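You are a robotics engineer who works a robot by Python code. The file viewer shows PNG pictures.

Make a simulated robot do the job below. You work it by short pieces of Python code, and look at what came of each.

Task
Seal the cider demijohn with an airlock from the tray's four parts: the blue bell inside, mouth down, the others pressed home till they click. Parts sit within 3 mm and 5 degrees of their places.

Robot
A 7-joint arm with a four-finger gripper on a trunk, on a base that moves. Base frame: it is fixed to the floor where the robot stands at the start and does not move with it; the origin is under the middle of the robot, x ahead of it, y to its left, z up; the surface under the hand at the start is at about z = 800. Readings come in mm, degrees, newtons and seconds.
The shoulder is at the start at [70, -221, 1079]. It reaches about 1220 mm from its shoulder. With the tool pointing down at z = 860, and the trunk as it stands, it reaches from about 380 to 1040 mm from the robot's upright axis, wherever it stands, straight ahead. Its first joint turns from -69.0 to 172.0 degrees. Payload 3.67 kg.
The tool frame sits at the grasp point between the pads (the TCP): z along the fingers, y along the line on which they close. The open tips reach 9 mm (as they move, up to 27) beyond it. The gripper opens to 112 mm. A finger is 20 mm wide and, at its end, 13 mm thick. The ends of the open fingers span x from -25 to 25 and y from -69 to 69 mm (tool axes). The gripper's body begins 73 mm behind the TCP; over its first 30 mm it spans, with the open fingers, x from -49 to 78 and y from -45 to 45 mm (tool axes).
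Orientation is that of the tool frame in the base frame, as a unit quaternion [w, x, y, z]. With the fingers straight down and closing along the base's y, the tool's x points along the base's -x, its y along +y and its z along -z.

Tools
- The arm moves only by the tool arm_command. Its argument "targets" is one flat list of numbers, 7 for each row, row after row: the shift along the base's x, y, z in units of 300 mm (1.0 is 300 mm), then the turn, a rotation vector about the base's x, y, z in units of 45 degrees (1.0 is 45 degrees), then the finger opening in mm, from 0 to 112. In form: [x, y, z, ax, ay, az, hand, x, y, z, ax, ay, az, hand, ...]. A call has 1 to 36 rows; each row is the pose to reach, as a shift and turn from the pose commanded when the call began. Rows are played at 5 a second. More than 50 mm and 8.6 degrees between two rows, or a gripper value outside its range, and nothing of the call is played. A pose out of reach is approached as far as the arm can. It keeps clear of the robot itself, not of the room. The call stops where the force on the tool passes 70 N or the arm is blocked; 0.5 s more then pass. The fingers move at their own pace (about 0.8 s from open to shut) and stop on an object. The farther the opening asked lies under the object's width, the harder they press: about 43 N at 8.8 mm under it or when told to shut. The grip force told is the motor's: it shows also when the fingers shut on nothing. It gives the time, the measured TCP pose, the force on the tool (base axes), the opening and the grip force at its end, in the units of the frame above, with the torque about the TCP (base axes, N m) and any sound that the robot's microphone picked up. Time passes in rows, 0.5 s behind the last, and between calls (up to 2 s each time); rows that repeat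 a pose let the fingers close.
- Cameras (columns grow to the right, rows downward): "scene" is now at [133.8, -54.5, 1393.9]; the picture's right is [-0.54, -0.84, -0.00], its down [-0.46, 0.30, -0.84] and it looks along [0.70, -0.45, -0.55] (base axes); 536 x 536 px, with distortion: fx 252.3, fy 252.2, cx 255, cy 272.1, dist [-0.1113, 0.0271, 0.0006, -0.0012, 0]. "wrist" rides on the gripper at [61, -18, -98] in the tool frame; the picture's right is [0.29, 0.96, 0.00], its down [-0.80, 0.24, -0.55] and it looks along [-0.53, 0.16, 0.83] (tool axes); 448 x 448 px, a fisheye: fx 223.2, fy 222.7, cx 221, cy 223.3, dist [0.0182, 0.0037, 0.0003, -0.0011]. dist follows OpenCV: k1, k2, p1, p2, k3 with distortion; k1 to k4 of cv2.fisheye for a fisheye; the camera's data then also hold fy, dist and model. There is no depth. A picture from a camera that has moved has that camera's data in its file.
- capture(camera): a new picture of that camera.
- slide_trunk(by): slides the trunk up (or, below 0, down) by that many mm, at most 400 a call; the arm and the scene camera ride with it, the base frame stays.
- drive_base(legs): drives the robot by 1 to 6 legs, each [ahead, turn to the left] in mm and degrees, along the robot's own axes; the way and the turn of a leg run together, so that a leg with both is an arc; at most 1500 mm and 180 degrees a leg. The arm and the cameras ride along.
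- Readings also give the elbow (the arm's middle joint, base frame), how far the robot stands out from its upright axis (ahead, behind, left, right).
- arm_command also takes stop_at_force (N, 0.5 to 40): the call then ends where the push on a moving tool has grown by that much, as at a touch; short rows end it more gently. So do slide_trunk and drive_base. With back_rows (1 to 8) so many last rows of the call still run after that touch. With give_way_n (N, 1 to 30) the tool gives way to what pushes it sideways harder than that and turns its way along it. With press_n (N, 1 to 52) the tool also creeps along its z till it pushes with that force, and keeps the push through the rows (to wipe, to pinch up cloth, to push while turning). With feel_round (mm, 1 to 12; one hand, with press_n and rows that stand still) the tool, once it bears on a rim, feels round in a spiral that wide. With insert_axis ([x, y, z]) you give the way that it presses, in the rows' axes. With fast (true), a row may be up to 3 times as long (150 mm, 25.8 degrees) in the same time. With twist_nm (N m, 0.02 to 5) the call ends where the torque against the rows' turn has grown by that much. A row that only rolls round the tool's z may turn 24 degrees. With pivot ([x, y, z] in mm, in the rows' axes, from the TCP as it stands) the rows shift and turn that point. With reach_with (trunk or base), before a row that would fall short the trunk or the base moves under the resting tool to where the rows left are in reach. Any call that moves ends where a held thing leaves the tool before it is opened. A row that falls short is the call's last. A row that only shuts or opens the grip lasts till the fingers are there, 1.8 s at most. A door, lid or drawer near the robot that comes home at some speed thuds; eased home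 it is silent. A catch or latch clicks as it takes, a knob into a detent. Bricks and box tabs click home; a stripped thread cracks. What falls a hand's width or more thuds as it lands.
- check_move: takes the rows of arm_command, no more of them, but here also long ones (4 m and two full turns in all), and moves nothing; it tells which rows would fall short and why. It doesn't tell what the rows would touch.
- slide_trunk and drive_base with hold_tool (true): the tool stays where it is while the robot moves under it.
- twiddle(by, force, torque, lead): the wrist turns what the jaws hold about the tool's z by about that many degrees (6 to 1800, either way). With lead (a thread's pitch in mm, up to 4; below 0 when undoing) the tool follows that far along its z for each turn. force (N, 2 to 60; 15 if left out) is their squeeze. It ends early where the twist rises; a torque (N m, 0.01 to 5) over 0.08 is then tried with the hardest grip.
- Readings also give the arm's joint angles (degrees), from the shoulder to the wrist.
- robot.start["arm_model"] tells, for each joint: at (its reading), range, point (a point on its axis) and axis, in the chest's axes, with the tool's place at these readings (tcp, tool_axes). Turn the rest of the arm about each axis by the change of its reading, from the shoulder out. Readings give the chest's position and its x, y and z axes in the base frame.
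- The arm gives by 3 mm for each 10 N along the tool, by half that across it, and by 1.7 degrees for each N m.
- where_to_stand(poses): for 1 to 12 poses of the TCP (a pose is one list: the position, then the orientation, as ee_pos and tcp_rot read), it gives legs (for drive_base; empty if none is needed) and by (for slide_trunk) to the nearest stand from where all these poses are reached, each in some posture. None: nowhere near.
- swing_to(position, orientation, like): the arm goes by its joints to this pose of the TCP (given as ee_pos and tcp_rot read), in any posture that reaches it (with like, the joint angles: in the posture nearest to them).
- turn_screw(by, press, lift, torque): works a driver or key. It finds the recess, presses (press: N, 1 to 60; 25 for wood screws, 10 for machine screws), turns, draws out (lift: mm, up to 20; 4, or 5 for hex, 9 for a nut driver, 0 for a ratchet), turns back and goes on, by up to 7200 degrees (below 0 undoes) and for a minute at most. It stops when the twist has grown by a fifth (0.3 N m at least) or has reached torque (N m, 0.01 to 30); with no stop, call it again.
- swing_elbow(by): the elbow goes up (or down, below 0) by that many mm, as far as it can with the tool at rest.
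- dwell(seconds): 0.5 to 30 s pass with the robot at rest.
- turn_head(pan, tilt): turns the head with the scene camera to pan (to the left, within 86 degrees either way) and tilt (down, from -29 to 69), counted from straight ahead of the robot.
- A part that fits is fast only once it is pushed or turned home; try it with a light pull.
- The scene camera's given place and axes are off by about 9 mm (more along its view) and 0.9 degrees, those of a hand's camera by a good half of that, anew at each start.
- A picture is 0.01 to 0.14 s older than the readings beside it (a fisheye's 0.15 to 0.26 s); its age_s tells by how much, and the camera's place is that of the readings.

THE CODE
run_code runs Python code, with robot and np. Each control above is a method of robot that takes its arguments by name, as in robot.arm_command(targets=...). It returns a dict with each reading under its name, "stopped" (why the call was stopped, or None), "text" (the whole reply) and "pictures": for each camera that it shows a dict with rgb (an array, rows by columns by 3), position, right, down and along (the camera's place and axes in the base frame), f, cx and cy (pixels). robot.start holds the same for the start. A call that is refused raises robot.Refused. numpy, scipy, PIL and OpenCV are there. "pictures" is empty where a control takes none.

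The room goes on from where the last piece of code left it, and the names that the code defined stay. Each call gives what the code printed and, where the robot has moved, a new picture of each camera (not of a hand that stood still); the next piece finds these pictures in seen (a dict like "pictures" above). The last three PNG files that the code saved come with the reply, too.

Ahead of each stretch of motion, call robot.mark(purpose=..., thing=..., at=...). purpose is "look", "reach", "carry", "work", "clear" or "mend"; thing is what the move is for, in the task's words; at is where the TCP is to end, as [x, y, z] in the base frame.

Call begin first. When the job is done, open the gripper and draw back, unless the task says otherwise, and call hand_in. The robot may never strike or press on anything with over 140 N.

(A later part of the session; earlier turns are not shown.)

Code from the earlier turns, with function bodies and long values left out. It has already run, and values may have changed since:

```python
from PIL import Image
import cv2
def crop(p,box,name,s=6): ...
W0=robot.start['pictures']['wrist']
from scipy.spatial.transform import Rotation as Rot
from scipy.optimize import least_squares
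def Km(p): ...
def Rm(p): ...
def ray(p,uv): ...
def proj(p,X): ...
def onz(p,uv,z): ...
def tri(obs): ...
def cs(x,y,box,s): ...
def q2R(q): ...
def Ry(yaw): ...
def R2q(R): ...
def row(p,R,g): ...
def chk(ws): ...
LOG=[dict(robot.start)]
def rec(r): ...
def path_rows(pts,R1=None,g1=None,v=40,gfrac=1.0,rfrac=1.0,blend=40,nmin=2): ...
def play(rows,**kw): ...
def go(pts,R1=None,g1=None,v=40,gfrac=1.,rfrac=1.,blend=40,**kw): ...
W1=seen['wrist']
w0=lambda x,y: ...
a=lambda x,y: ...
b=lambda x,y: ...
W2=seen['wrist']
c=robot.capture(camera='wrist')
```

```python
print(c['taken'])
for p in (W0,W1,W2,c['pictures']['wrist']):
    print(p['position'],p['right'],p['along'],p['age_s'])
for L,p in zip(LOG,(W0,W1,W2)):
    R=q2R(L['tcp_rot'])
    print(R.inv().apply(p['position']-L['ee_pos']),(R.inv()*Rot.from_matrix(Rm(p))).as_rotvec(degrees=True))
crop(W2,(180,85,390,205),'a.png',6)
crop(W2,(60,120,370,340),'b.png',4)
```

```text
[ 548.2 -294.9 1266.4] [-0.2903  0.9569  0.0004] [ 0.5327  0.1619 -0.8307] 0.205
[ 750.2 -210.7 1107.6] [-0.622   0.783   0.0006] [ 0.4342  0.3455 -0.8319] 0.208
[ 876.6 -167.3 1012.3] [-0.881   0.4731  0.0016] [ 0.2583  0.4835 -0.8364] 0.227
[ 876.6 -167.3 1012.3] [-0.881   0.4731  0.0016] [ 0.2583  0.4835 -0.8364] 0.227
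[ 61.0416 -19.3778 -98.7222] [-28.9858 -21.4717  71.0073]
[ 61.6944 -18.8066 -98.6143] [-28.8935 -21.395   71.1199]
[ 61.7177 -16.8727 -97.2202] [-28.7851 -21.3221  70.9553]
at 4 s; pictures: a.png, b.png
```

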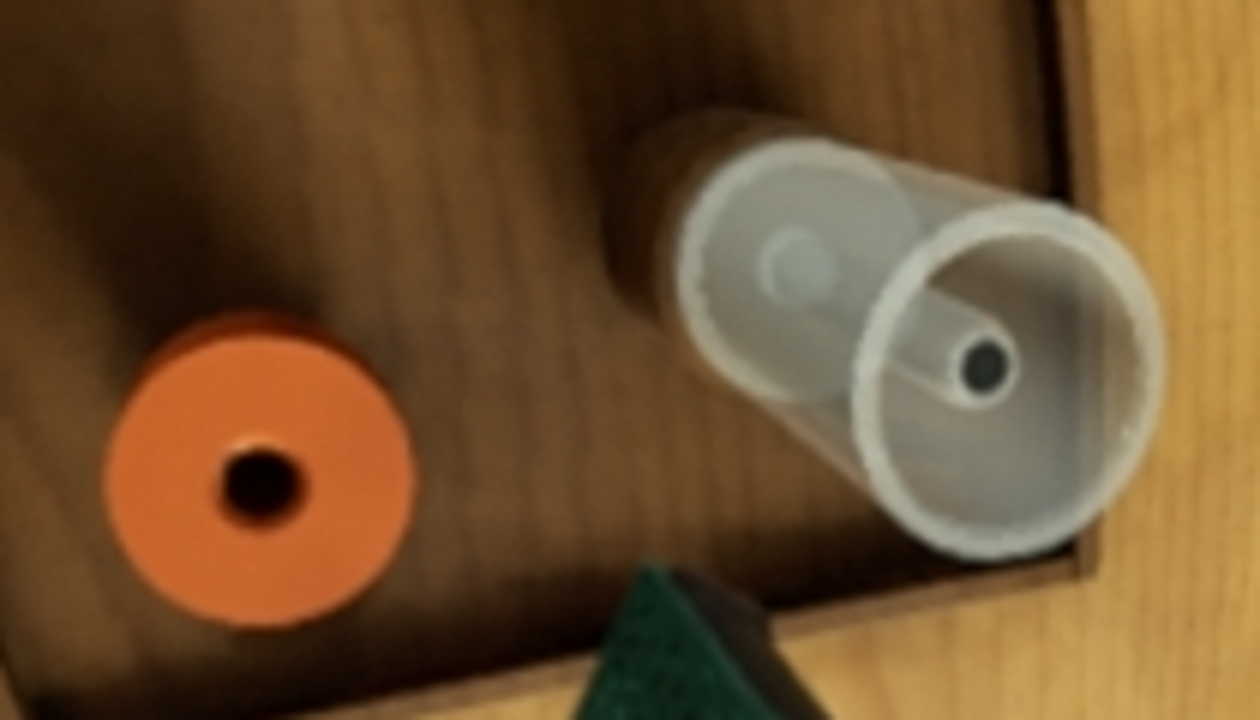

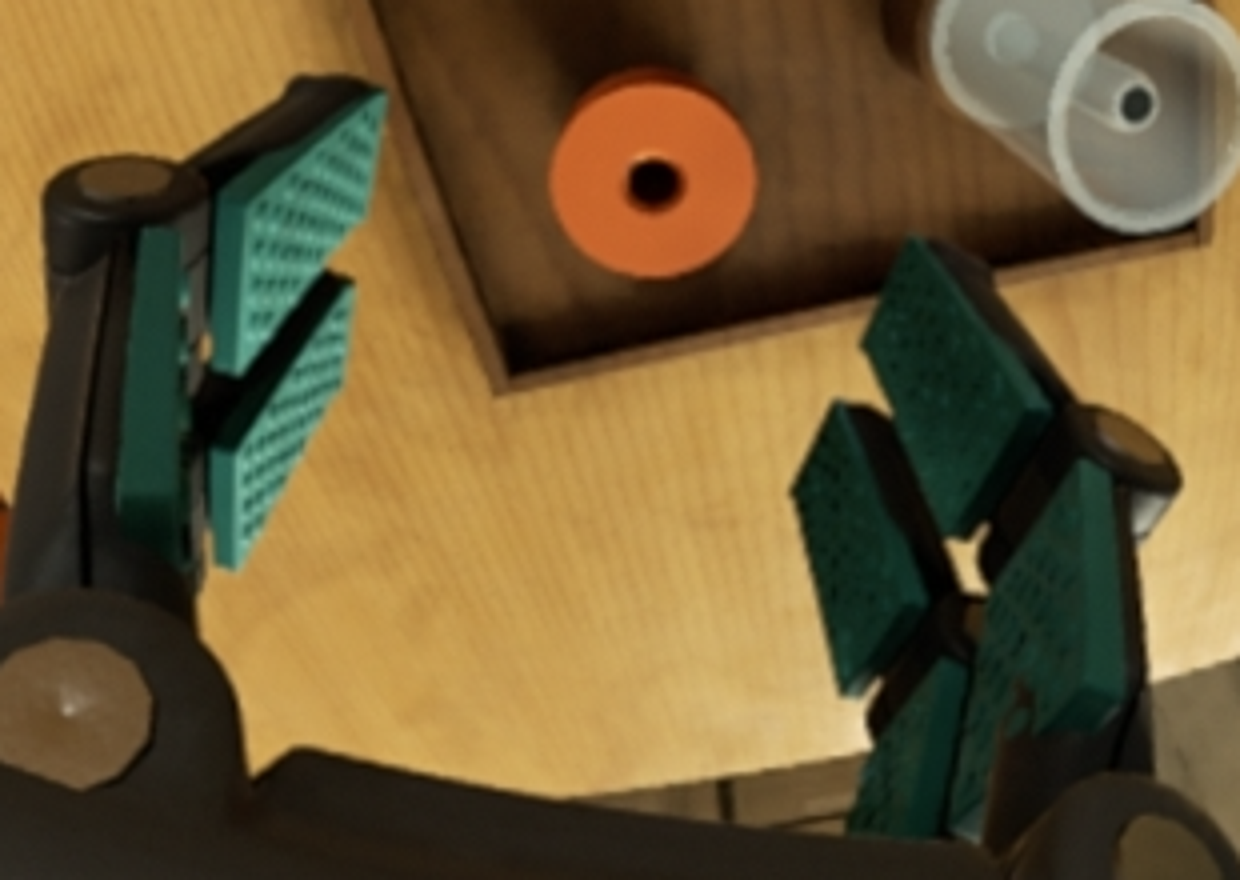

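```python
np.set_printoptions(precision=2,suppress=True)
from PIL import ImageDraw
def avgcap(cam='wrist',n=6):
    ps=[robot.capture(camera=cam)['pictures'][cam] for _ in range(n)]
    p=dict(ps[-1]);p['rgb']=np.clip(np.mean([q['rgb'] for q in ps],0)+.5,0,255).astype(np.uint8);return p
TC=np.array([61.3,-18.3,-98.2]);RC=Rot.from_rotvec([-28.89,-21.40,71.03],degrees=True)
def toolcam(d=np.zeros(6)):
    M=(RC*Rot.from_rotvec(d[3:],degrees=True)).as_matrix()
    p=dict(W0);p.update(position=TC+d[:3],right=M[:,0],down=M[:,1],along=M[:,2]);return p
f0=lambda x,y:cs(x,y,(0,0),3); f2=lambda x,y:cs(x,y,(60,120),4)
F0=[f0(350,425),f0(343,528),f0(339,580),f0(337,660),f0(963,594),f0(919,672),f0(892,715),f0(855,778)]
F2=[f2(388,91),f2(368,213),f2(354,283),f2(344,380),f2(911,235),f2(861,342),f2(836,402),f2(790,491)]
def tiles(p,pts,name,h=9,s=16,gam=1.):
    ims=[]
    for u in pts:
        x0,y0=int(round(u[0]))-h,int(round(u[1]))-h
        im=Image.fromarray((255*(p['rgb']/255.)**gam).astype(np.uint8)).crop((x0,y0,x0+2*h+1,y0+2*h+1)).resize(((2*h+1)*s,)*2,Image.BICUBIC)
        d=ImageDraw.Draw(im);x,y=(u[0]-x0+.5)*s,(u[1]-y0+.5)*s;d.ellipse((x-3,y-3,x+3,y+3),fill='red');ims.append(np.array(im))
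    Image.fromarray(np.vstack([np.hstack(ims[i:i+4]) for i in range(0,len(ims),4)])).save(name)
tiles(W0,F0,'a.png');tiles(W2,F2,'b.png')
tc=toolcam()
for F,o in((F0,112),(F2,76)):
    for i,u in enumerate(F):
        d=ray(tc,u);y=(-o/2 if i<4 else o/2);print(o,tc['position']+d*(y-TC[1])/d[1], onz(tc,u,9 if o==112 else 20))
def ortho(p,z,x0=560,x1=1060,y0=-520,y1=120,s=1.):
    xs=np.arange(x0,x1,s);ys=np.arange(y0,y1,s);X,Y=np.meshgrid(xs,ys)
    uv=proj(p,np.c_[X.ravel(),Y.ravel(),np.full(X.size,z)]).reshape(X.shape+(2,)).astype(np.float32)
    return cv2.remap(p['rgb'],uv[...,0],uv[...,1],cv2.INTER_CUBIC)
Image.fromarray(np.hstack([ortho(p,795) for p in (W0,W1,W2)])).save('c.png')
```

```text
112 [ 31.61 -56.    -8.27] [ 25.9  -63.24   9.  ]
112 [ 14.61 -56.    -7.21] [  6.29 -62.72   9.  ]
112 [  5.47 -56.    -7.58] [ -4.75 -62.9    9.  ]
112 [-10.67 -56.    -7.37] [-23.64 -62.79   9.  ]
112 [24.33 56.   15.35] [26.4  51.85  9.  ]
112 [ 4.37 56.   15.57] [ 7.65 51.71  9.  ]
112 [-8.21 56.   16.26] [-3.8  51.29  9.  ]
112 [-27.5   56.    15.78] [-22.21  51.58   9.  ]
76 [ 34.88 -38.    -8.17] [ 26.61 -44.16  20.  ]
76 [ 20.33 -38.    -7.2 ] [  8.08 -43.89  20.  ]
76 [ 12.17 -38.    -8.83] [ -3.69 -44.36  20.  ]
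76 [ -2.45 -38.    -7.08] [-21.4  -43.86  20.  ]
76 [23.57 38.   33.11] [27.34 32.38 20.  ]
76 [ 2.62 38.   33.24] [ 8.53 32.33 20.  ]
76 [-9.17 38.   31.75] [-2.8  32.91 20.  ]
76 [-30.67  38.    32.62] [-21.8   32.57  20.  ]
at 4 s; pictures: a.png, b.png, c.png
```

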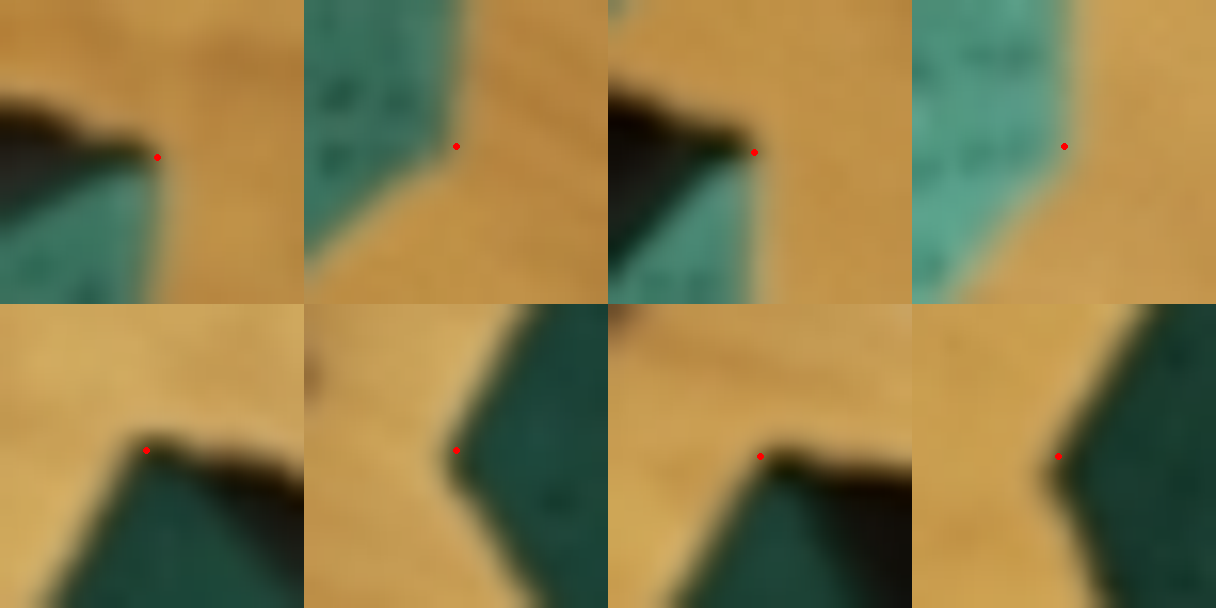

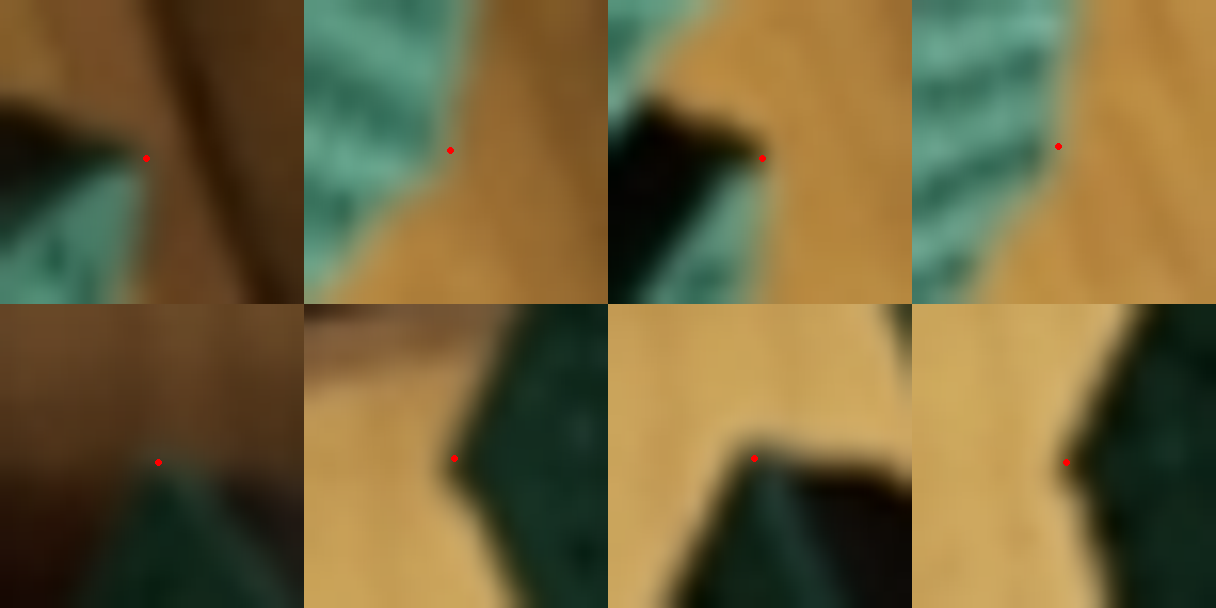

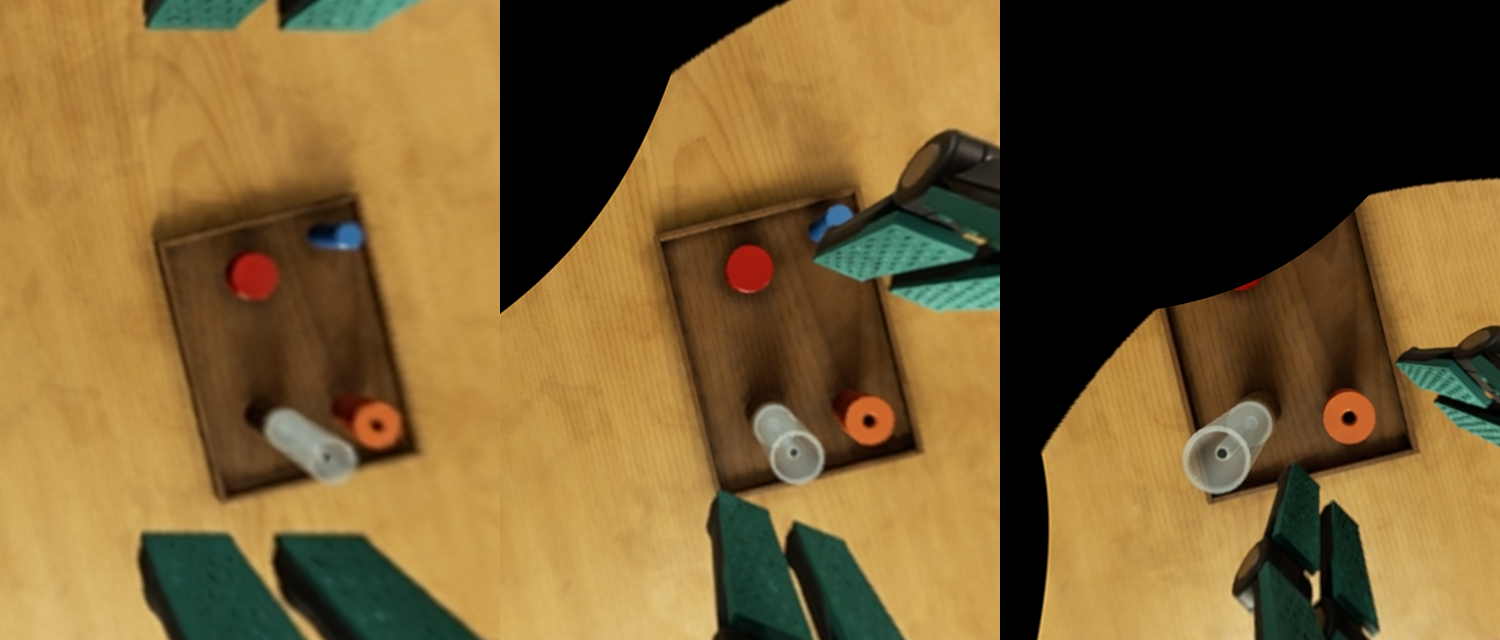

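```python
from scipy.ndimage import map_coordinates, gaussian_filter
F0=np.array(F0)+np.array([[0,-.4],[-.5,.8],[0,-.3],[0,1],[-.4,-.4],[-.6,.4],[0,-.5],[-.7,.9]])
F2=np.array(F2)+np.array([[0,-.2],[-.6,1.2],[0,-.4],[-.4,1.3],[-.4,-.6],[-.4,.4],[-.6,-.8],[-.3,.2]])
FING=[(F0,112.),(F2,76.)]
DC=np.array([-2,5.7,0,0,0,0.])
def corr(p,d=None,e=None):
    d=DC if d is None else d
    Rc=Rot.from_matrix(Rm(p));Rt=Rc*RC.inv()
    pos=p['position']+Rt.apply(d[:3]);R=Rc*Rot.from_rotvec(d[3:],degrees=True)
    if e is not None: pos=pos+e[:3];R=Rot.from_rotvec(e[3:],degrees=True)*R
    M=R.as_matrix();q=dict(p);q.update(position=pos,right=M[:,0],down=M[:,1],along=M[:,2]);return q
def circ(c,r,ang): return np.c_[c[0]+r*np.cos(ang),c[1]+r*np.sin(ang),np.full(len(ang),c[2])]
def edges(p,c,r,wv=(1,1,1),sign=0,w=2.5,ang=None,thr=3):
    ang=np.radians(np.arange(0,360,8)) if ang is None else np.radians(ang)
    u=proj(p,circ(c,r,ang));t=proj(p,circ(c,r,ang+.01))-u;o=proj(p,circ(c,r+.1,ang))-u
    n=np.c_[t[:,1],-t[:,0]];n/=np.linalg.norm(n,axis=1)[:,None];n*=np.sign((n*o).sum(1))[:,None]
    I=p['rgb'].astype(float)@np.array(wv,float)/np.abs(wv).sum();s=np.arange(-w-.5,w+.51,.1);out=[]
    P=u[:,None]+s[None,:,None]*n[:,None]
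    V=map_coordinates(I,[P[...,1],P[...,0]],order=3)
    for i,v in enumerate(V):
        g=v[10:]-v[:-10];g=np.abs(g) if sign==0 else g*sign;k=g.argmax()
        if 0<k<len(g)-1 and g[k]>thr: out.append(u[i]+n[i]*s[k+5])
    return np.array(out)
def fitc(p,E,z,r=None):
    P=onz(p,E,z)[:,:2]
    f=lambda x:np.linalg.norm(P-x[:2],axis=1)-(x[2] if r is None else r)
    A=np.c_[2*P,np.ones(len(P))];x=np.linalg.lstsq(A,(P**2).sum(1),rcond=None)[0]
    s=least_squares(f,[x[0],x[1],np.sqrt(x[2]+x[0]**2+x[1]**2)],loss='soft_l1',f_scale=.2);return s.x,np.std(s.fun)
def findc(p,uv,z,r,**kw):
    c=onz(p,uv,z)
    for it in range(3):
        E=edges(p,c,r,**kw);x,sd=fitc(p,E,z);c=np.r_[x[:2],z];r=x[2]
    print('  circ',c,round(r,2),len(E),round(sd,2));return E
w1=lambda x,y:cs(x,y,(180,155),10); w1b=lambda x,y:cs(x,y,(90,80),10); w2=lambda x,y:cs(x,y,(180,85),6)
VW=[W0,W1,avgcap()];C=[corr(p) for p in VW]
CIR={}
CIR['bung']=dict(x=[905,-107,830,21.5],obs=[(i,findc(C[i],u,830,21.5,wv=(1,.5,-.5),sign=-1)) for i,u in enumerate([w0(622,711),w1(271,688),w2(260,483)])])
CIR['body']=dict(x=[820,-103,886,19.5],obs=[(i,findc(C[i],u,886,19.5,sign=-1,w=1.5)) for i,u in [(1,w1(720,513)),(2,w2(1012,381))]])
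CIR['tube']=dict(x=[820,-103,880,3],obs=[(i,findc(C[i],u,880,2.8,sign=1,w=1.5,ang=np.arange(0,360,20))) for i,u in [(1,w1(711,485)),(2,w2(984,366))]])
CIR['cap']=dict(x=[802,-243,814,23],obs=[(i,findc(C[i],u,814,23,wv=(1,-1,0),sign=-1)) for i,u in enumerate([w0(347,370),w1b(814,288)])])
CIR['bell']=dict(x=[870,-283,846,11],obs=[(i,findc(C[i],u,846,11,wv=(0,0,1),sign=-1,w=1.5)) for i,u in enumerate([w0(180,552),w1b(212,600)])])
def matches(pa,pb,z,box,maskf,s=1.5,h=16,sr=8,step=18,thr=.75):
    x0,x1,y0,y1=box;O=[ortho(p,z,x0,x1,y0,y1,s) for p in (pa,pb)]
    M=[maskf(o) for o in O];G=[o.astype(np.float32).mean(2) for o in O];G=[gaussian_filter(g,1.2)-gaussian_filter(g,7) for g in G];out=[]
    for y in range(h+sr,G[0].shape[0]-h-sr,step):
        for x in range(h+sr,G[0].shape[1]-h-sr,step):
            if min(m[y-h-sr:y+h+sr+1,x-h-sr:x+h+sr+1].mean() for m in M)<.999: continue
            R=cv2.matchTemplate(G[1][y-h-sr:y+h+sr+1,x-h-sr:x+h+sr+1],G[0][y-h:y+h+1,x-h:x+h+1],cv2.TM_CCOEFF_NORMED)
            j,i=np.unravel_index(R.argmax(),R.shape)
            if R.max()<thr or not(0<i<2*sr and 0<j<2*sr): continue
            g=np.array([R[j,i+1]-R[j,i-1],R[j+1,i]-R[j-1,i]])/2;xy=(R[j+1,i+1]+R[j-1,i-1]-R[j+1,i-1]-R[j-1,i+1])/4
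            H=np.array([[R[j,i+1]+R[j,i-1]-2*R[j,i],xy],[xy,R[j+1,i]+R[j-1,i]-2*R[j,i]]])
            if np.linalg.eigvalsh(-H)[0]<.025: continue
            d=-np.linalg.solve(H,g)+[i-sr,j-sr]
            out.append((proj(pa,[x0+x*s,y0+y*s,z]),proj(pb,[x0+(x+d[0])*s,y0+(y+d[1])*s,z])))
    return np.array(out)
mt=lambda o:(o[...,0]>140)&(o[...,1]>105)&(o[...,0].astype(int)-o[...,2]>60)
MT=[(i,j,matches(C[i],C[j],797,(400,1100,-600,150),mt)) for i,j in((0,1),(1,2),(0,2))]
print([len(m[2]) for m in MT])
Image.fromarray(np.hstack([ortho(p,797,400,1150,-600,200,1.5) for p in C])).save('a.png')
Image.fromarray(np.hstack([ortho(p,0,-200,2600,-1200,1200,5) for p in C])).save('b.png')
```

```text
circ [ 910.26 -104.13  830.  ] 21.41 45 0.5
  circ [ 909.06 -106.04  830.  ] 21.67 45 0.63
  circ [ 901.08 -107.61  830.  ] 21.88 45 0.12
  circ [825.5  -99.99 886.  ] 19.15 45 0.24
  circ [815.58 -99.94 886.  ] 19.74 44 0.17
  circ [ 825.05 -100.56  880.  ] 2.31 18 0.14
  circ [ 816.17 -100.75  880.  ] 2.95 18 0.05
  circ [ 805.1  -240.57  814.  ] 22.22 45 0.85
  circ [ 805.23 -243.03  814.  ] 22.25 45 0.52
  circ [ 871.9  -278.95  846.  ] 11.57 45 0.51
  circ [ 874.25 -281.86  846.  ] 10.98 38 0.48
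[58, 16, 5]
at 4 s; pictures: a.png, b.png
```

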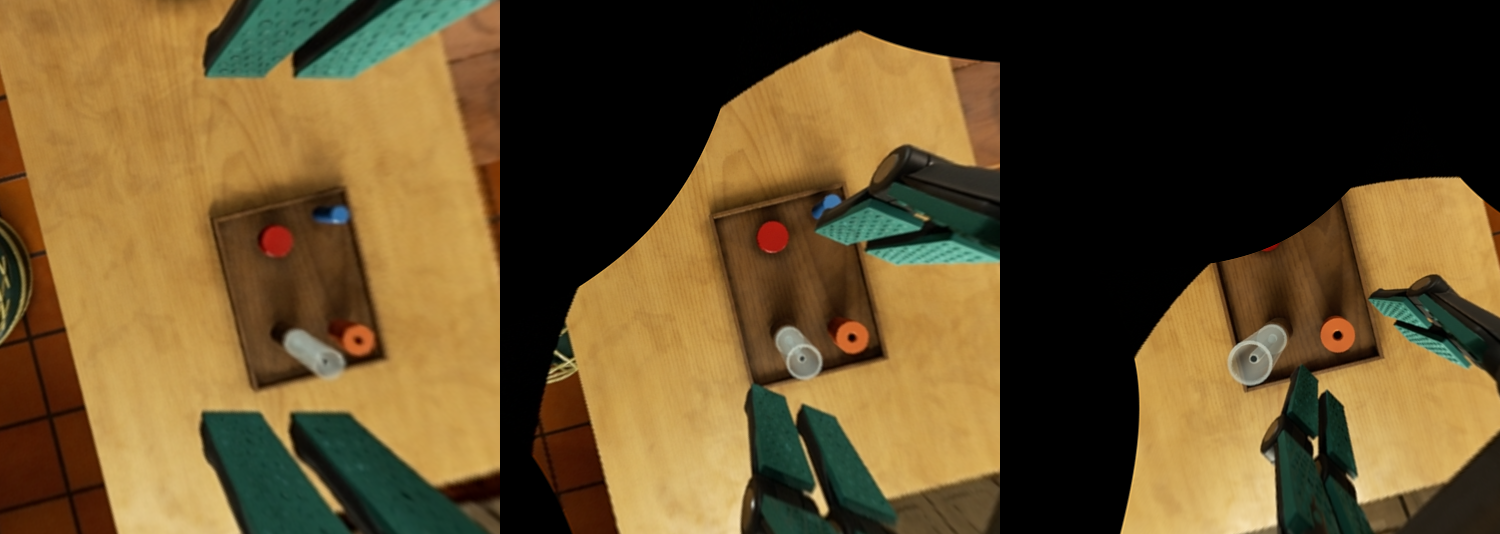

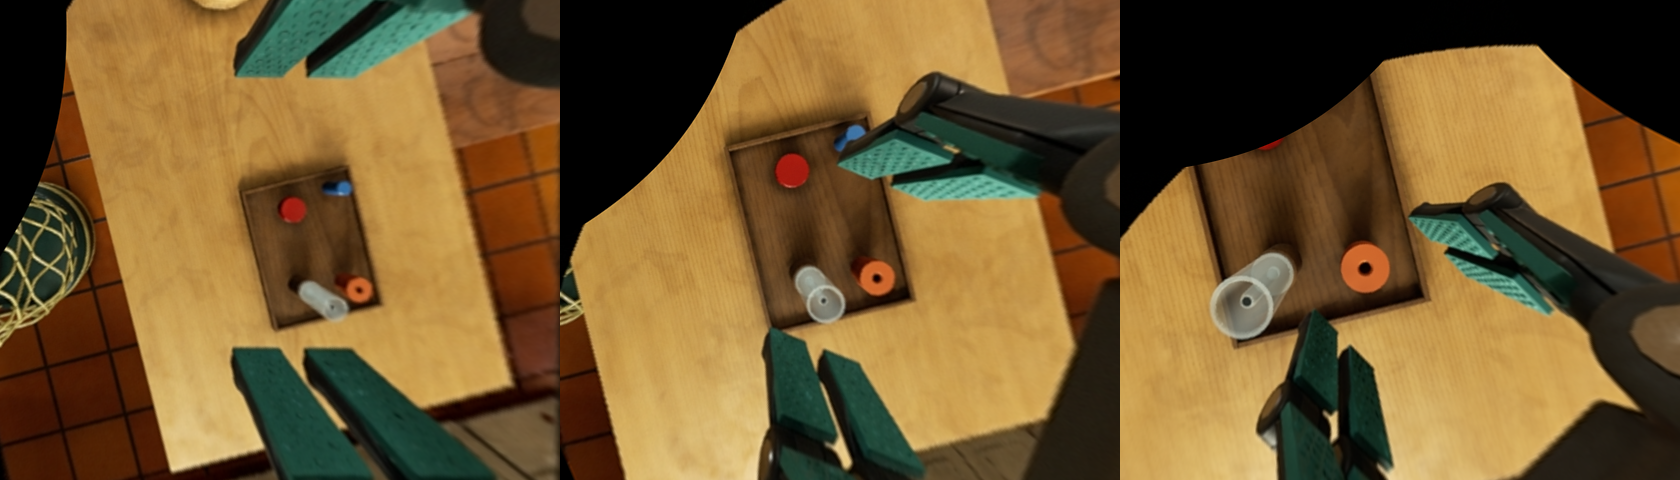

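```python
ZT=800.
def BA(usefing=True,sp=.5,sr=.1):
    global DC,EE,ZT,C,ZF
    names=list(CIR);nv=len(VW);nf=len(FING)
    x0=np.r_[DC,np.zeros(6*nv),ZT,25,5.5,0,[20]*nf,np.ravel([CIR[n]['x'] for n in names])]
    def un(x):
        k=6+6*nv;return x[:6],x[6:k].reshape(nv,6),x[k],x[k+1:k+4],x[k+4:k+4+nf],x[k+4+nf:].reshape(-1,4)
    def f(x,parts=False):
        d,e,zt,(xo,xi,dy),zf,cc=un(x);P=[corr(p,d,e[i]) for i,p in enumerate(VW)];R={}
        R['prior']=np.r_[d[:3]/3.5,d[3:]/.4,(e[:,:3]/sp).ravel(),(e[:,3:]/sr).ravel(),(xo-25)/.5,(xi-5.3)/.6,dy/.3,(zf[0]-9)/.7,(zf[1:]-22)/20]
        if usefing:
            tc=toolcam(d);o_=[]
            for (F,o),z in zip(FING,zf):
                X=[[xx,sy*(o/2+dy),z] for sy in(-1,1) for xx in(xo,xi,-xi,-xo)];o_.append(np.nan_to_num(proj(tc,X)-F).ravel()/.5)
            R['fing']=np.concatenate(o_)
        for n,c in zip(names,cc):
            o_=[]
            for i,E in CIR[n]['obs']:
                Q=onz(P[i],E,c[2]);sc=223/np.linalg.norm(c[:3]-P[i]['position']);rr=(np.linalg.norm(Q[:,:2]-c[:2],axis=1)-c[3])*sc
                o_.append(np.r_[(rr-rr.mean())/.6,rr.mean()/.25])
            R[n]=np.concatenate(o_)
        R['tab']=np.concatenate([(proj(P[i],onz(P[j],m[:,1],zt))-m[:,0]).ravel()/.6 for i,j,m in MT if len(m)])
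        return R if parts else np.concatenate(list(R.values()))
    s=least_squares(f,x0,loss='soft_l1',f_scale=1.5);sd=np.sqrt(np.diag(np.linalg.pinv(s.jac.T@s.jac)))
    d,e,zt,fx,zf,cc=un(s.x);sdd=un(sd)
    print('mount',d,'+-',sdd[0],'table',round(zt,1),round(sdd[2],1),'fing',fx,zf);print(e)
    for n,c,q in zip(names,cc,sdd[5]): print(n,c,'+-',q);CIR[n]['x']=c
    print({k:round(float(np.sqrt(np.mean(v**2))),2) for k,v in f(s.x,True).items()})
    DC,EE,ZT,ZF=d,e,zt,zf;C=[corr(p,d,e[i]) for i,p in enumerate(VW)]
BA(False);BA()
MT=[(i,j,matches(C[i],C[j],ZT,(400,1200,-600,180),mt,sr=4,step=14)) for i,j in((0,1),(1,2),(0,2))]
print([len(m[2]) for m in MT]);BA()
```

```text
mount [-0.01  3.38  0.06 -0.2  -0.19  0.18] +- [2.41 2.94 3.5  0.16 0.19 0.29] table 799.5 3.8 fing [25.   5.3  0. ] [ 9. 22.]
[[ 0.15 -0.18  0.07 -0.04 -0.02 -0.05]
 [-0.21  0.39 -0.03 -0.04  0.18  0.01]
 [ 0.06 -0.18 -0.03  0.14 -0.06  0.02]]
bung [ 900.07 -114.24  844.38   20.35] +- [2.71 2.56 3.83 0.26]
body [ 821.24 -107.41  896.23   18.18] +- [2.29 2.36 3.67 0.2 ]
tube [ 821.19 -107.46  889.33    2.64] +- [2.3  2.37 3.69 0.17]
cap [ 802.94 -244.82  818.62   22.04] +- [2.82 2.86 3.83 0.32]
bell [ 871.4  -283.86  848.33   11.04] +- [3.13 3.13 3.81 0.33]
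{'prior': 0.57, 'bung': 0.49, 'body': 0.39, 'tube': 0.31, 'cap': 0.59, 'bell': 0.57, 'tab': 0.24}
mount [-2.01  6.05  1.9  -0.15 -0.13  0.39] +- [0.44 0.32 0.92 0.12 0.12 0.09] table 799.0 1.3 fing [24.73  5.25  0.24] [ 8.93 21.93]
[[ 0.03  0.01 -0.05 -0.02  0.03  0.01]
 [-0.32  0.44  0.03 -0.08  0.18  0.02]
 [ 0.28 -0.46  0.02  0.16 -0.13  0.01]]
bung [ 899.48 -111.61  843.96   20.19] +- [0.73 0.73 1.37 0.23]
body [ 821.37 -104.61  895.46   18.06] +- [0.57 0.63 1.1  0.16]
tube [ 821.31 -104.65  888.6     2.62] +- [0.59 0.65 1.15 0.17]
cap [ 802.73 -241.26  817.77   21.95] +- [0.76 0.63 1.47 0.3 ]
bell [ 870.95 -280.37  847.11   10.99] +- [0.94 0.68 1.52 0.33]
{'prior': 0.76, 'fing': 0.52, 'bung': 0.48, 'body': 0.39, 'tube': 0.31, 'cap': 0.59, 'bell': 0.56, 'tab': 0.25}
[127, 42, 20]
mount [-1.96  6.1   1.85 -0.15 -0.16  0.37] +- [0.43 0.29 0.92 0.11 0.11 0.09] table 799.0 1.2 fing [24.75  5.26  0.26] [ 8.93 21.95]
[[-0.04  0.04 -0.12 -0.02  0.03 -0.  ]
 [-0.31  0.5   0.05 -0.11  0.19  0.02]
 [ 0.36 -0.58  0.07  0.17 -0.15  0.04]]
bung [ 899.65 -111.59  843.63   20.24] +- [0.71 0.71 1.27 0.22]
body [ 821.37 -104.68  895.35   18.08] +- [0.57 0.63 1.09 0.16]
tube [ 821.31 -104.73  888.48    2.62] +- [0.59 0.65 1.13 0.17]
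cap [ 802.74 -241.44  817.71   21.96] +- [0.72 0.61 1.42 0.3 ]
bell [ 871.03 -280.56  847.     11.01] +- [0.9  0.66 1.46 0.33]
{'prior': 0.82, 'fing': 0.53, 'bung': 0.48, 'body': 0.38, 'tube': 0.3, 'cap': 0.59, 'bell': 0.57, 'tab': 0.24}
at 4 s; pictures: none, as the robot has not moved
```

```python
def view(p,c,half,n=560,gam=1.,circles=(),dots=True):
    c=np.array(c,float);a=c-p['position'];D=np.linalg.norm(a);a/=D
    rt=np.cross(a,[0,0,1.]);rt/=np.linalg.norm(rt);dn=np.cross(a,rt)
    s=np.linspace(-half,half,n);U,V=np.meshgrid(s,s)
    uv=proj(p,c+U.reshape(-1,1)*rt+V.reshape(-1,1)*dn).reshape(n,n,2).astype(np.float32)
    im=cv2.remap((255*(p['rgb']/255.)**gam).astype(np.uint8),uv[...,0],uv[...,1],cv2.INTER_CUBIC)
    cols=[(0,255,0),(0,255,255),(255,0,255),(255,255,0),(255,255,255),(80,80,255)]
    for k,(cc,r) in enumerate(circles):
        X=circ(cc,r,np.radians(np.arange(0,360,6)))-p['position'];X=X*D/(X@a)[:,None]
        for x in X: cv2.circle(im,(int(round((x@rt+half)/(2*half)*(n-1))),int(round((x@dn+half)/(2*half)*(n-1)))),1,cols[k%6],-1)
    return im
def sv(ims,name): Image.fromarray(np.hstack(ims)).save(name)
bx,by,bz,br=CIR['bung']['x']
cl=[((bx,by,bz),br),((bx,by,bz-20),br),((bx,by,bz-20),16),((bx,by,803),14)]
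sv([view(p,(bx,by,828),36,gam=.55) for p in C],'a.png')
sv([view(p,(bx,by,828),36,gam=.55,circles=cl) for p in C],'b.png')
ax,ay,az,ar=CIR['body']['x']
sv([view(p,(ax,ay,855),50,gam=.6,circles=[((ax,ay,az),ar),((ax,ay,840),ar),((ax,ay,803),15)]) for p in C],'c.png')
```

```text
at 4 s; pictures: a.png, b.png, c.png
```

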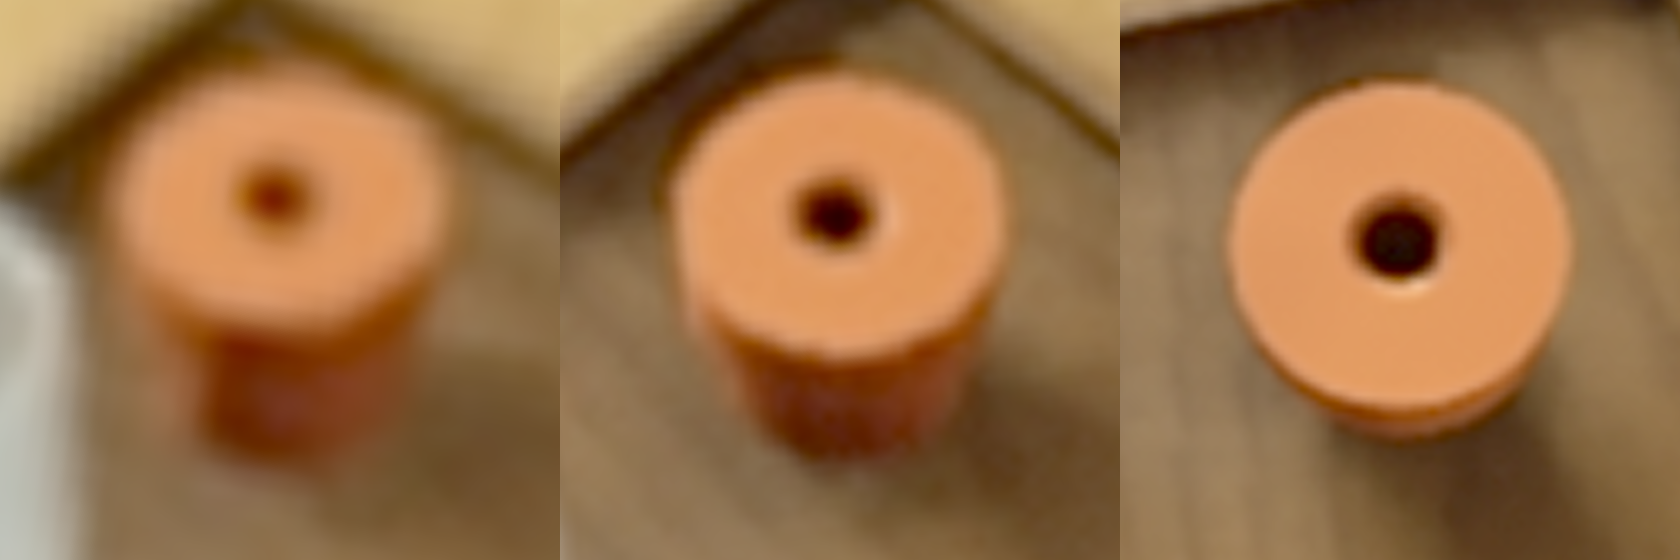

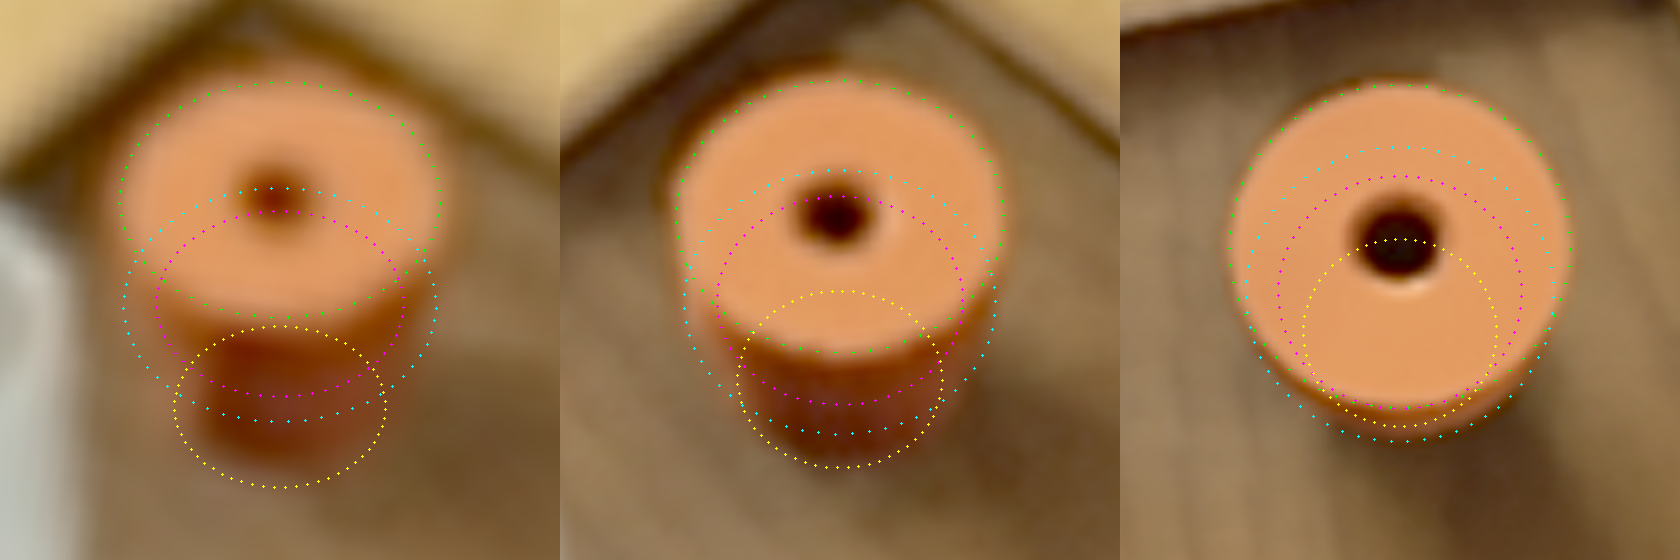

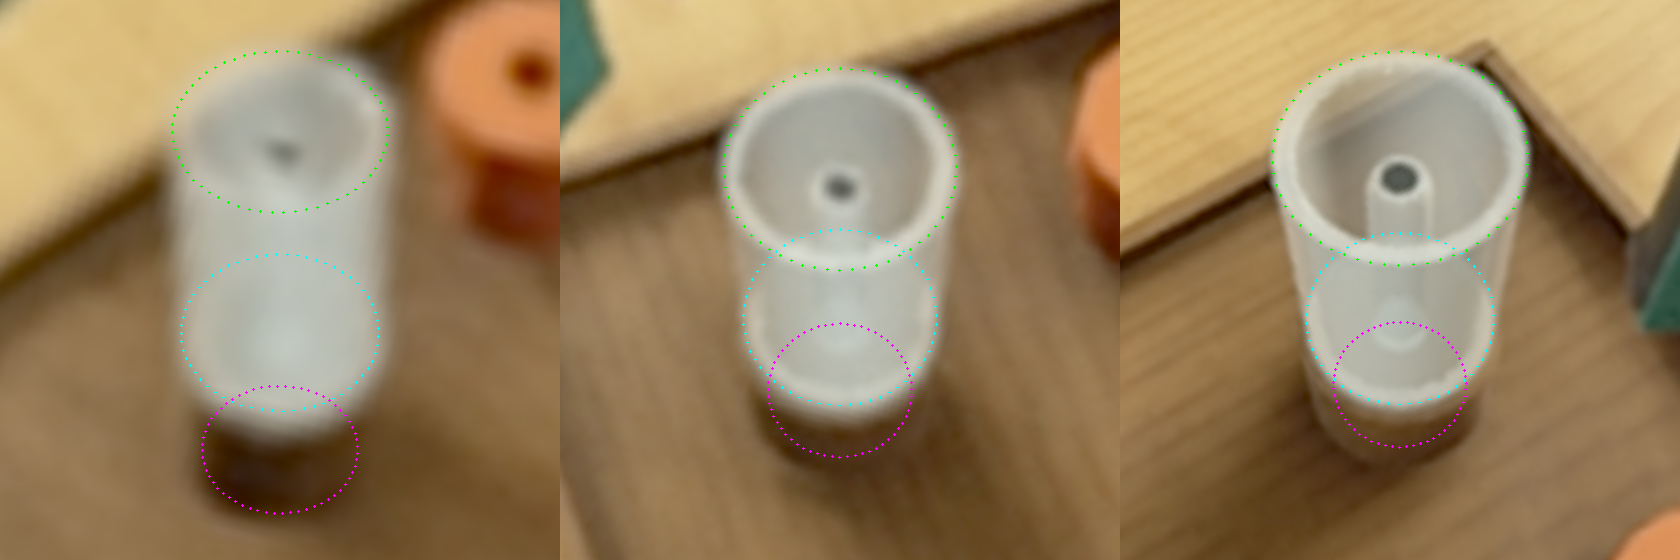

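```python
robot.mark(purpose='reach',thing='orange bung',at=[899.6,-111.4,857.5])
r=go([[899.6,-111.4,885],[899.6,-111.4,857.5]],None,58,v=22,blend=20)
```

```text
3 t: 5.7
ee_pos: [899.4, -113.3, 856.8]
tcp_rot: [-0.002, -0.382, 0.924, -0.001]
wrist_force: [-0.6, 0.5, 0.0]
torque: [0.0, 0.02, 0.03]
opening: 59.7
grip_force: 0.0
joint angles: [126.2, -11.0, -2.3, 75.1, 10.4, -51.5, -44.0]
elbow: [507.8, -121.2, 1350.1]
joints allow a turn about the tool's z of: [50.0, -170.0]
trunk travel left (down, up): [-527.0, 313.0]
robot x, y, heading: [-2.0, -0.8, -0.1]
stands out: [956.0, 280.0, 300.0, 300.0]
chest position: [-0.6, -0.8, 1078.8]
chest axes: [[1.0, 0.0, -0.0004], [0.0, 1.0, 0.0001], [0.0004, -0.0001, 1.0]]
head pan, tilt: [-32.9, 33.2]
at 6 s; pictures: scene, wrist
```

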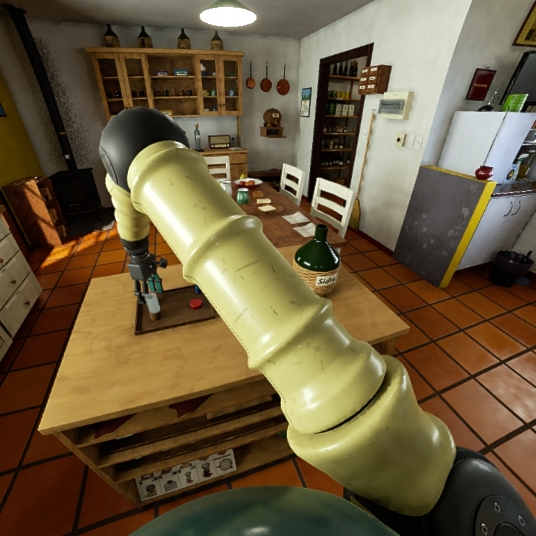

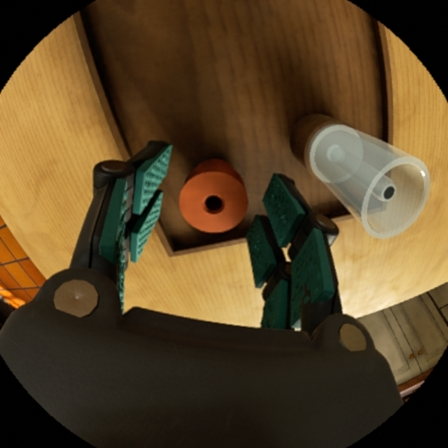

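```python
W3=avgcap();VW.append(W3);p=corr(W3);k=len(VW)-1
CIR['bung']['obs'].append((k,findc(p,proj(p,CIR['bung']['x'][:3]),843.6,20.2,wv=(1,.5,-.5),sign=-1,w=3)))
crop(W3,(60,0,448,320),'a.png',3)
print(proj(p,CIR['body']['x'][:3]))
def toolpose(p):
    Rt=Rot.from_matrix(Rm(p))*RC.inv();return p['position']-Rt.apply(TC),Rt
print(toolpose(W3)[0])
print(fitc(toolcam(DC),CIR['bung']['obs'][-1][1],14))
```

```text
circ [ 899.69 -112.39  843.6 ] 19.62 39 0.11
[403.04 201.56]
[ 900.37 -112.87  857.46]
(array([ 0.  ,  0.86, 19.67]), np.float64(0.1135603751302178))
at 6 s; pictures: a.png
```

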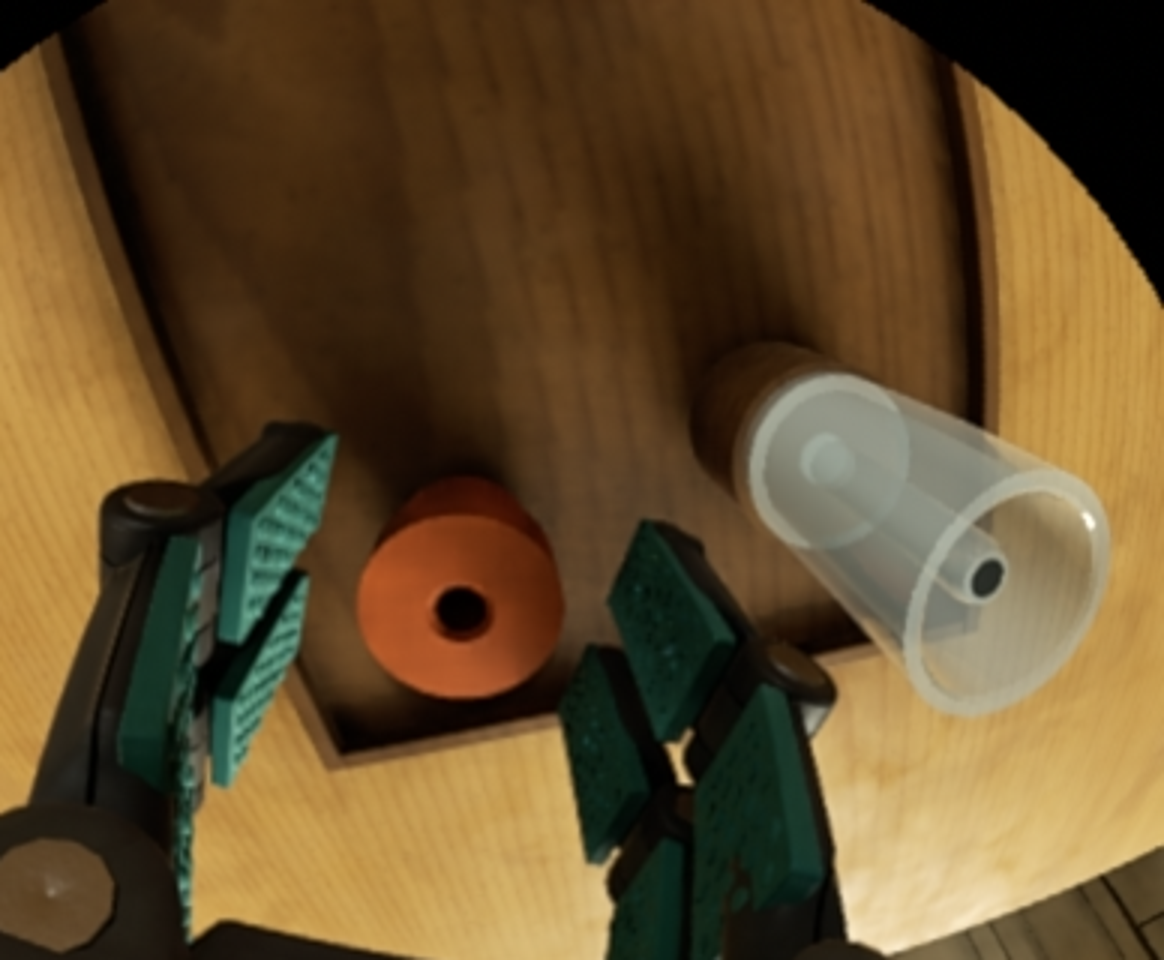

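```python
w3=lambda x,y:cs(x,y,(60,0),3)
CIR['body']['obs'].append((k,findc(p,proj(p,CIR['body']['x'][:3]),895.3,18.1,wv=(-1,0,1),sign=-1,w=3.5)))
CIR['tube']['obs'].append((k,findc(p,w3(987,579),888.5,2.7,sign=1,w=2,ang=np.arange(0,360,20))))
mt2=lambda o:(o[...,0]>140)&(o[...,1]>105)&(o[...,0].astype(int)-o[...,2]>75)
MT+=[(i,3,matches(C[i],p,ZT,(600,1200,-400,180),mt2,sr=4,step=14)) for i in(1,2)]
print([len(m[2]) for m in MT]);BA()
bx,by,bz,br=CIR['bung']['x'];ax,ay,az,ar=CIR['body']['x']
cl=[((bx,by,bz),br),((bx,by,bz-14),br),((bx,by,803),14)]
sv([view(C[3],(bx,by,832),32,n=700,gam=.55),view(C[3],(bx,by,832),32,n=700,gam=.55,circles=cl)],'a.png')
sv([view(C[3],(ax,ay,865),50,n=800,gam=.7),view(C[3],(ax,ay,865),50,n=800,gam=.7,circles=[((ax,ay,az),ar),((ax,ay,838),ar),((ax,ay,803),17)])],'b.png')
```

```text
circ [ 823.69 -106.37  895.3 ] 17.45 35 0.18
  circ [ 823.48 -106.1   888.5 ] 2.74 18 0.06
[127, 42, 20, 3, 13]
mount [-1.95  6.1   1.81 -0.14 -0.16  0.36] +- [0.42 0.25 0.92 0.1  0.09 0.08] table 798.0 1.2 fing [24.76  5.26  0.28] [ 8.93 21.97]
[[-0.21  0.01 -0.03 -0.02  0.05 -0.03]
 [-0.17  0.63 -0.26 -0.12  0.2  -0.  ]
 [ 0.92 -0.39 -0.44  0.15 -0.13  0.02]
 [-0.21 -0.15  1.43  0.01 -0.02  0.08]]
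bung [ 900.23 -111.29  842.46   20.17] +- [0.59 0.55 1.24 0.16]
body [ 821.68 -104.33  894.4    18.16] +- [0.48 0.49 1.08 0.12]
tube [ 821.68 -104.4   887.7     2.76] +- [0.49 0.51 1.11 0.1 ]
cap [ 802.93 -241.49  816.8    22.01] +- [0.61 0.51 1.42 0.3 ]
bell [ 871.38 -280.72  846.14   11.03] +- [0.8  0.56 1.46 0.33]
{'prior': 0.95, 'fing': 0.54, 'bung': 0.46, 'body': 0.5, 'tube': 0.34, 'cap': 0.59, 'bell': 0.57, 'tab': 0.27}
at 6 s; pictures: a.png, b.png
```

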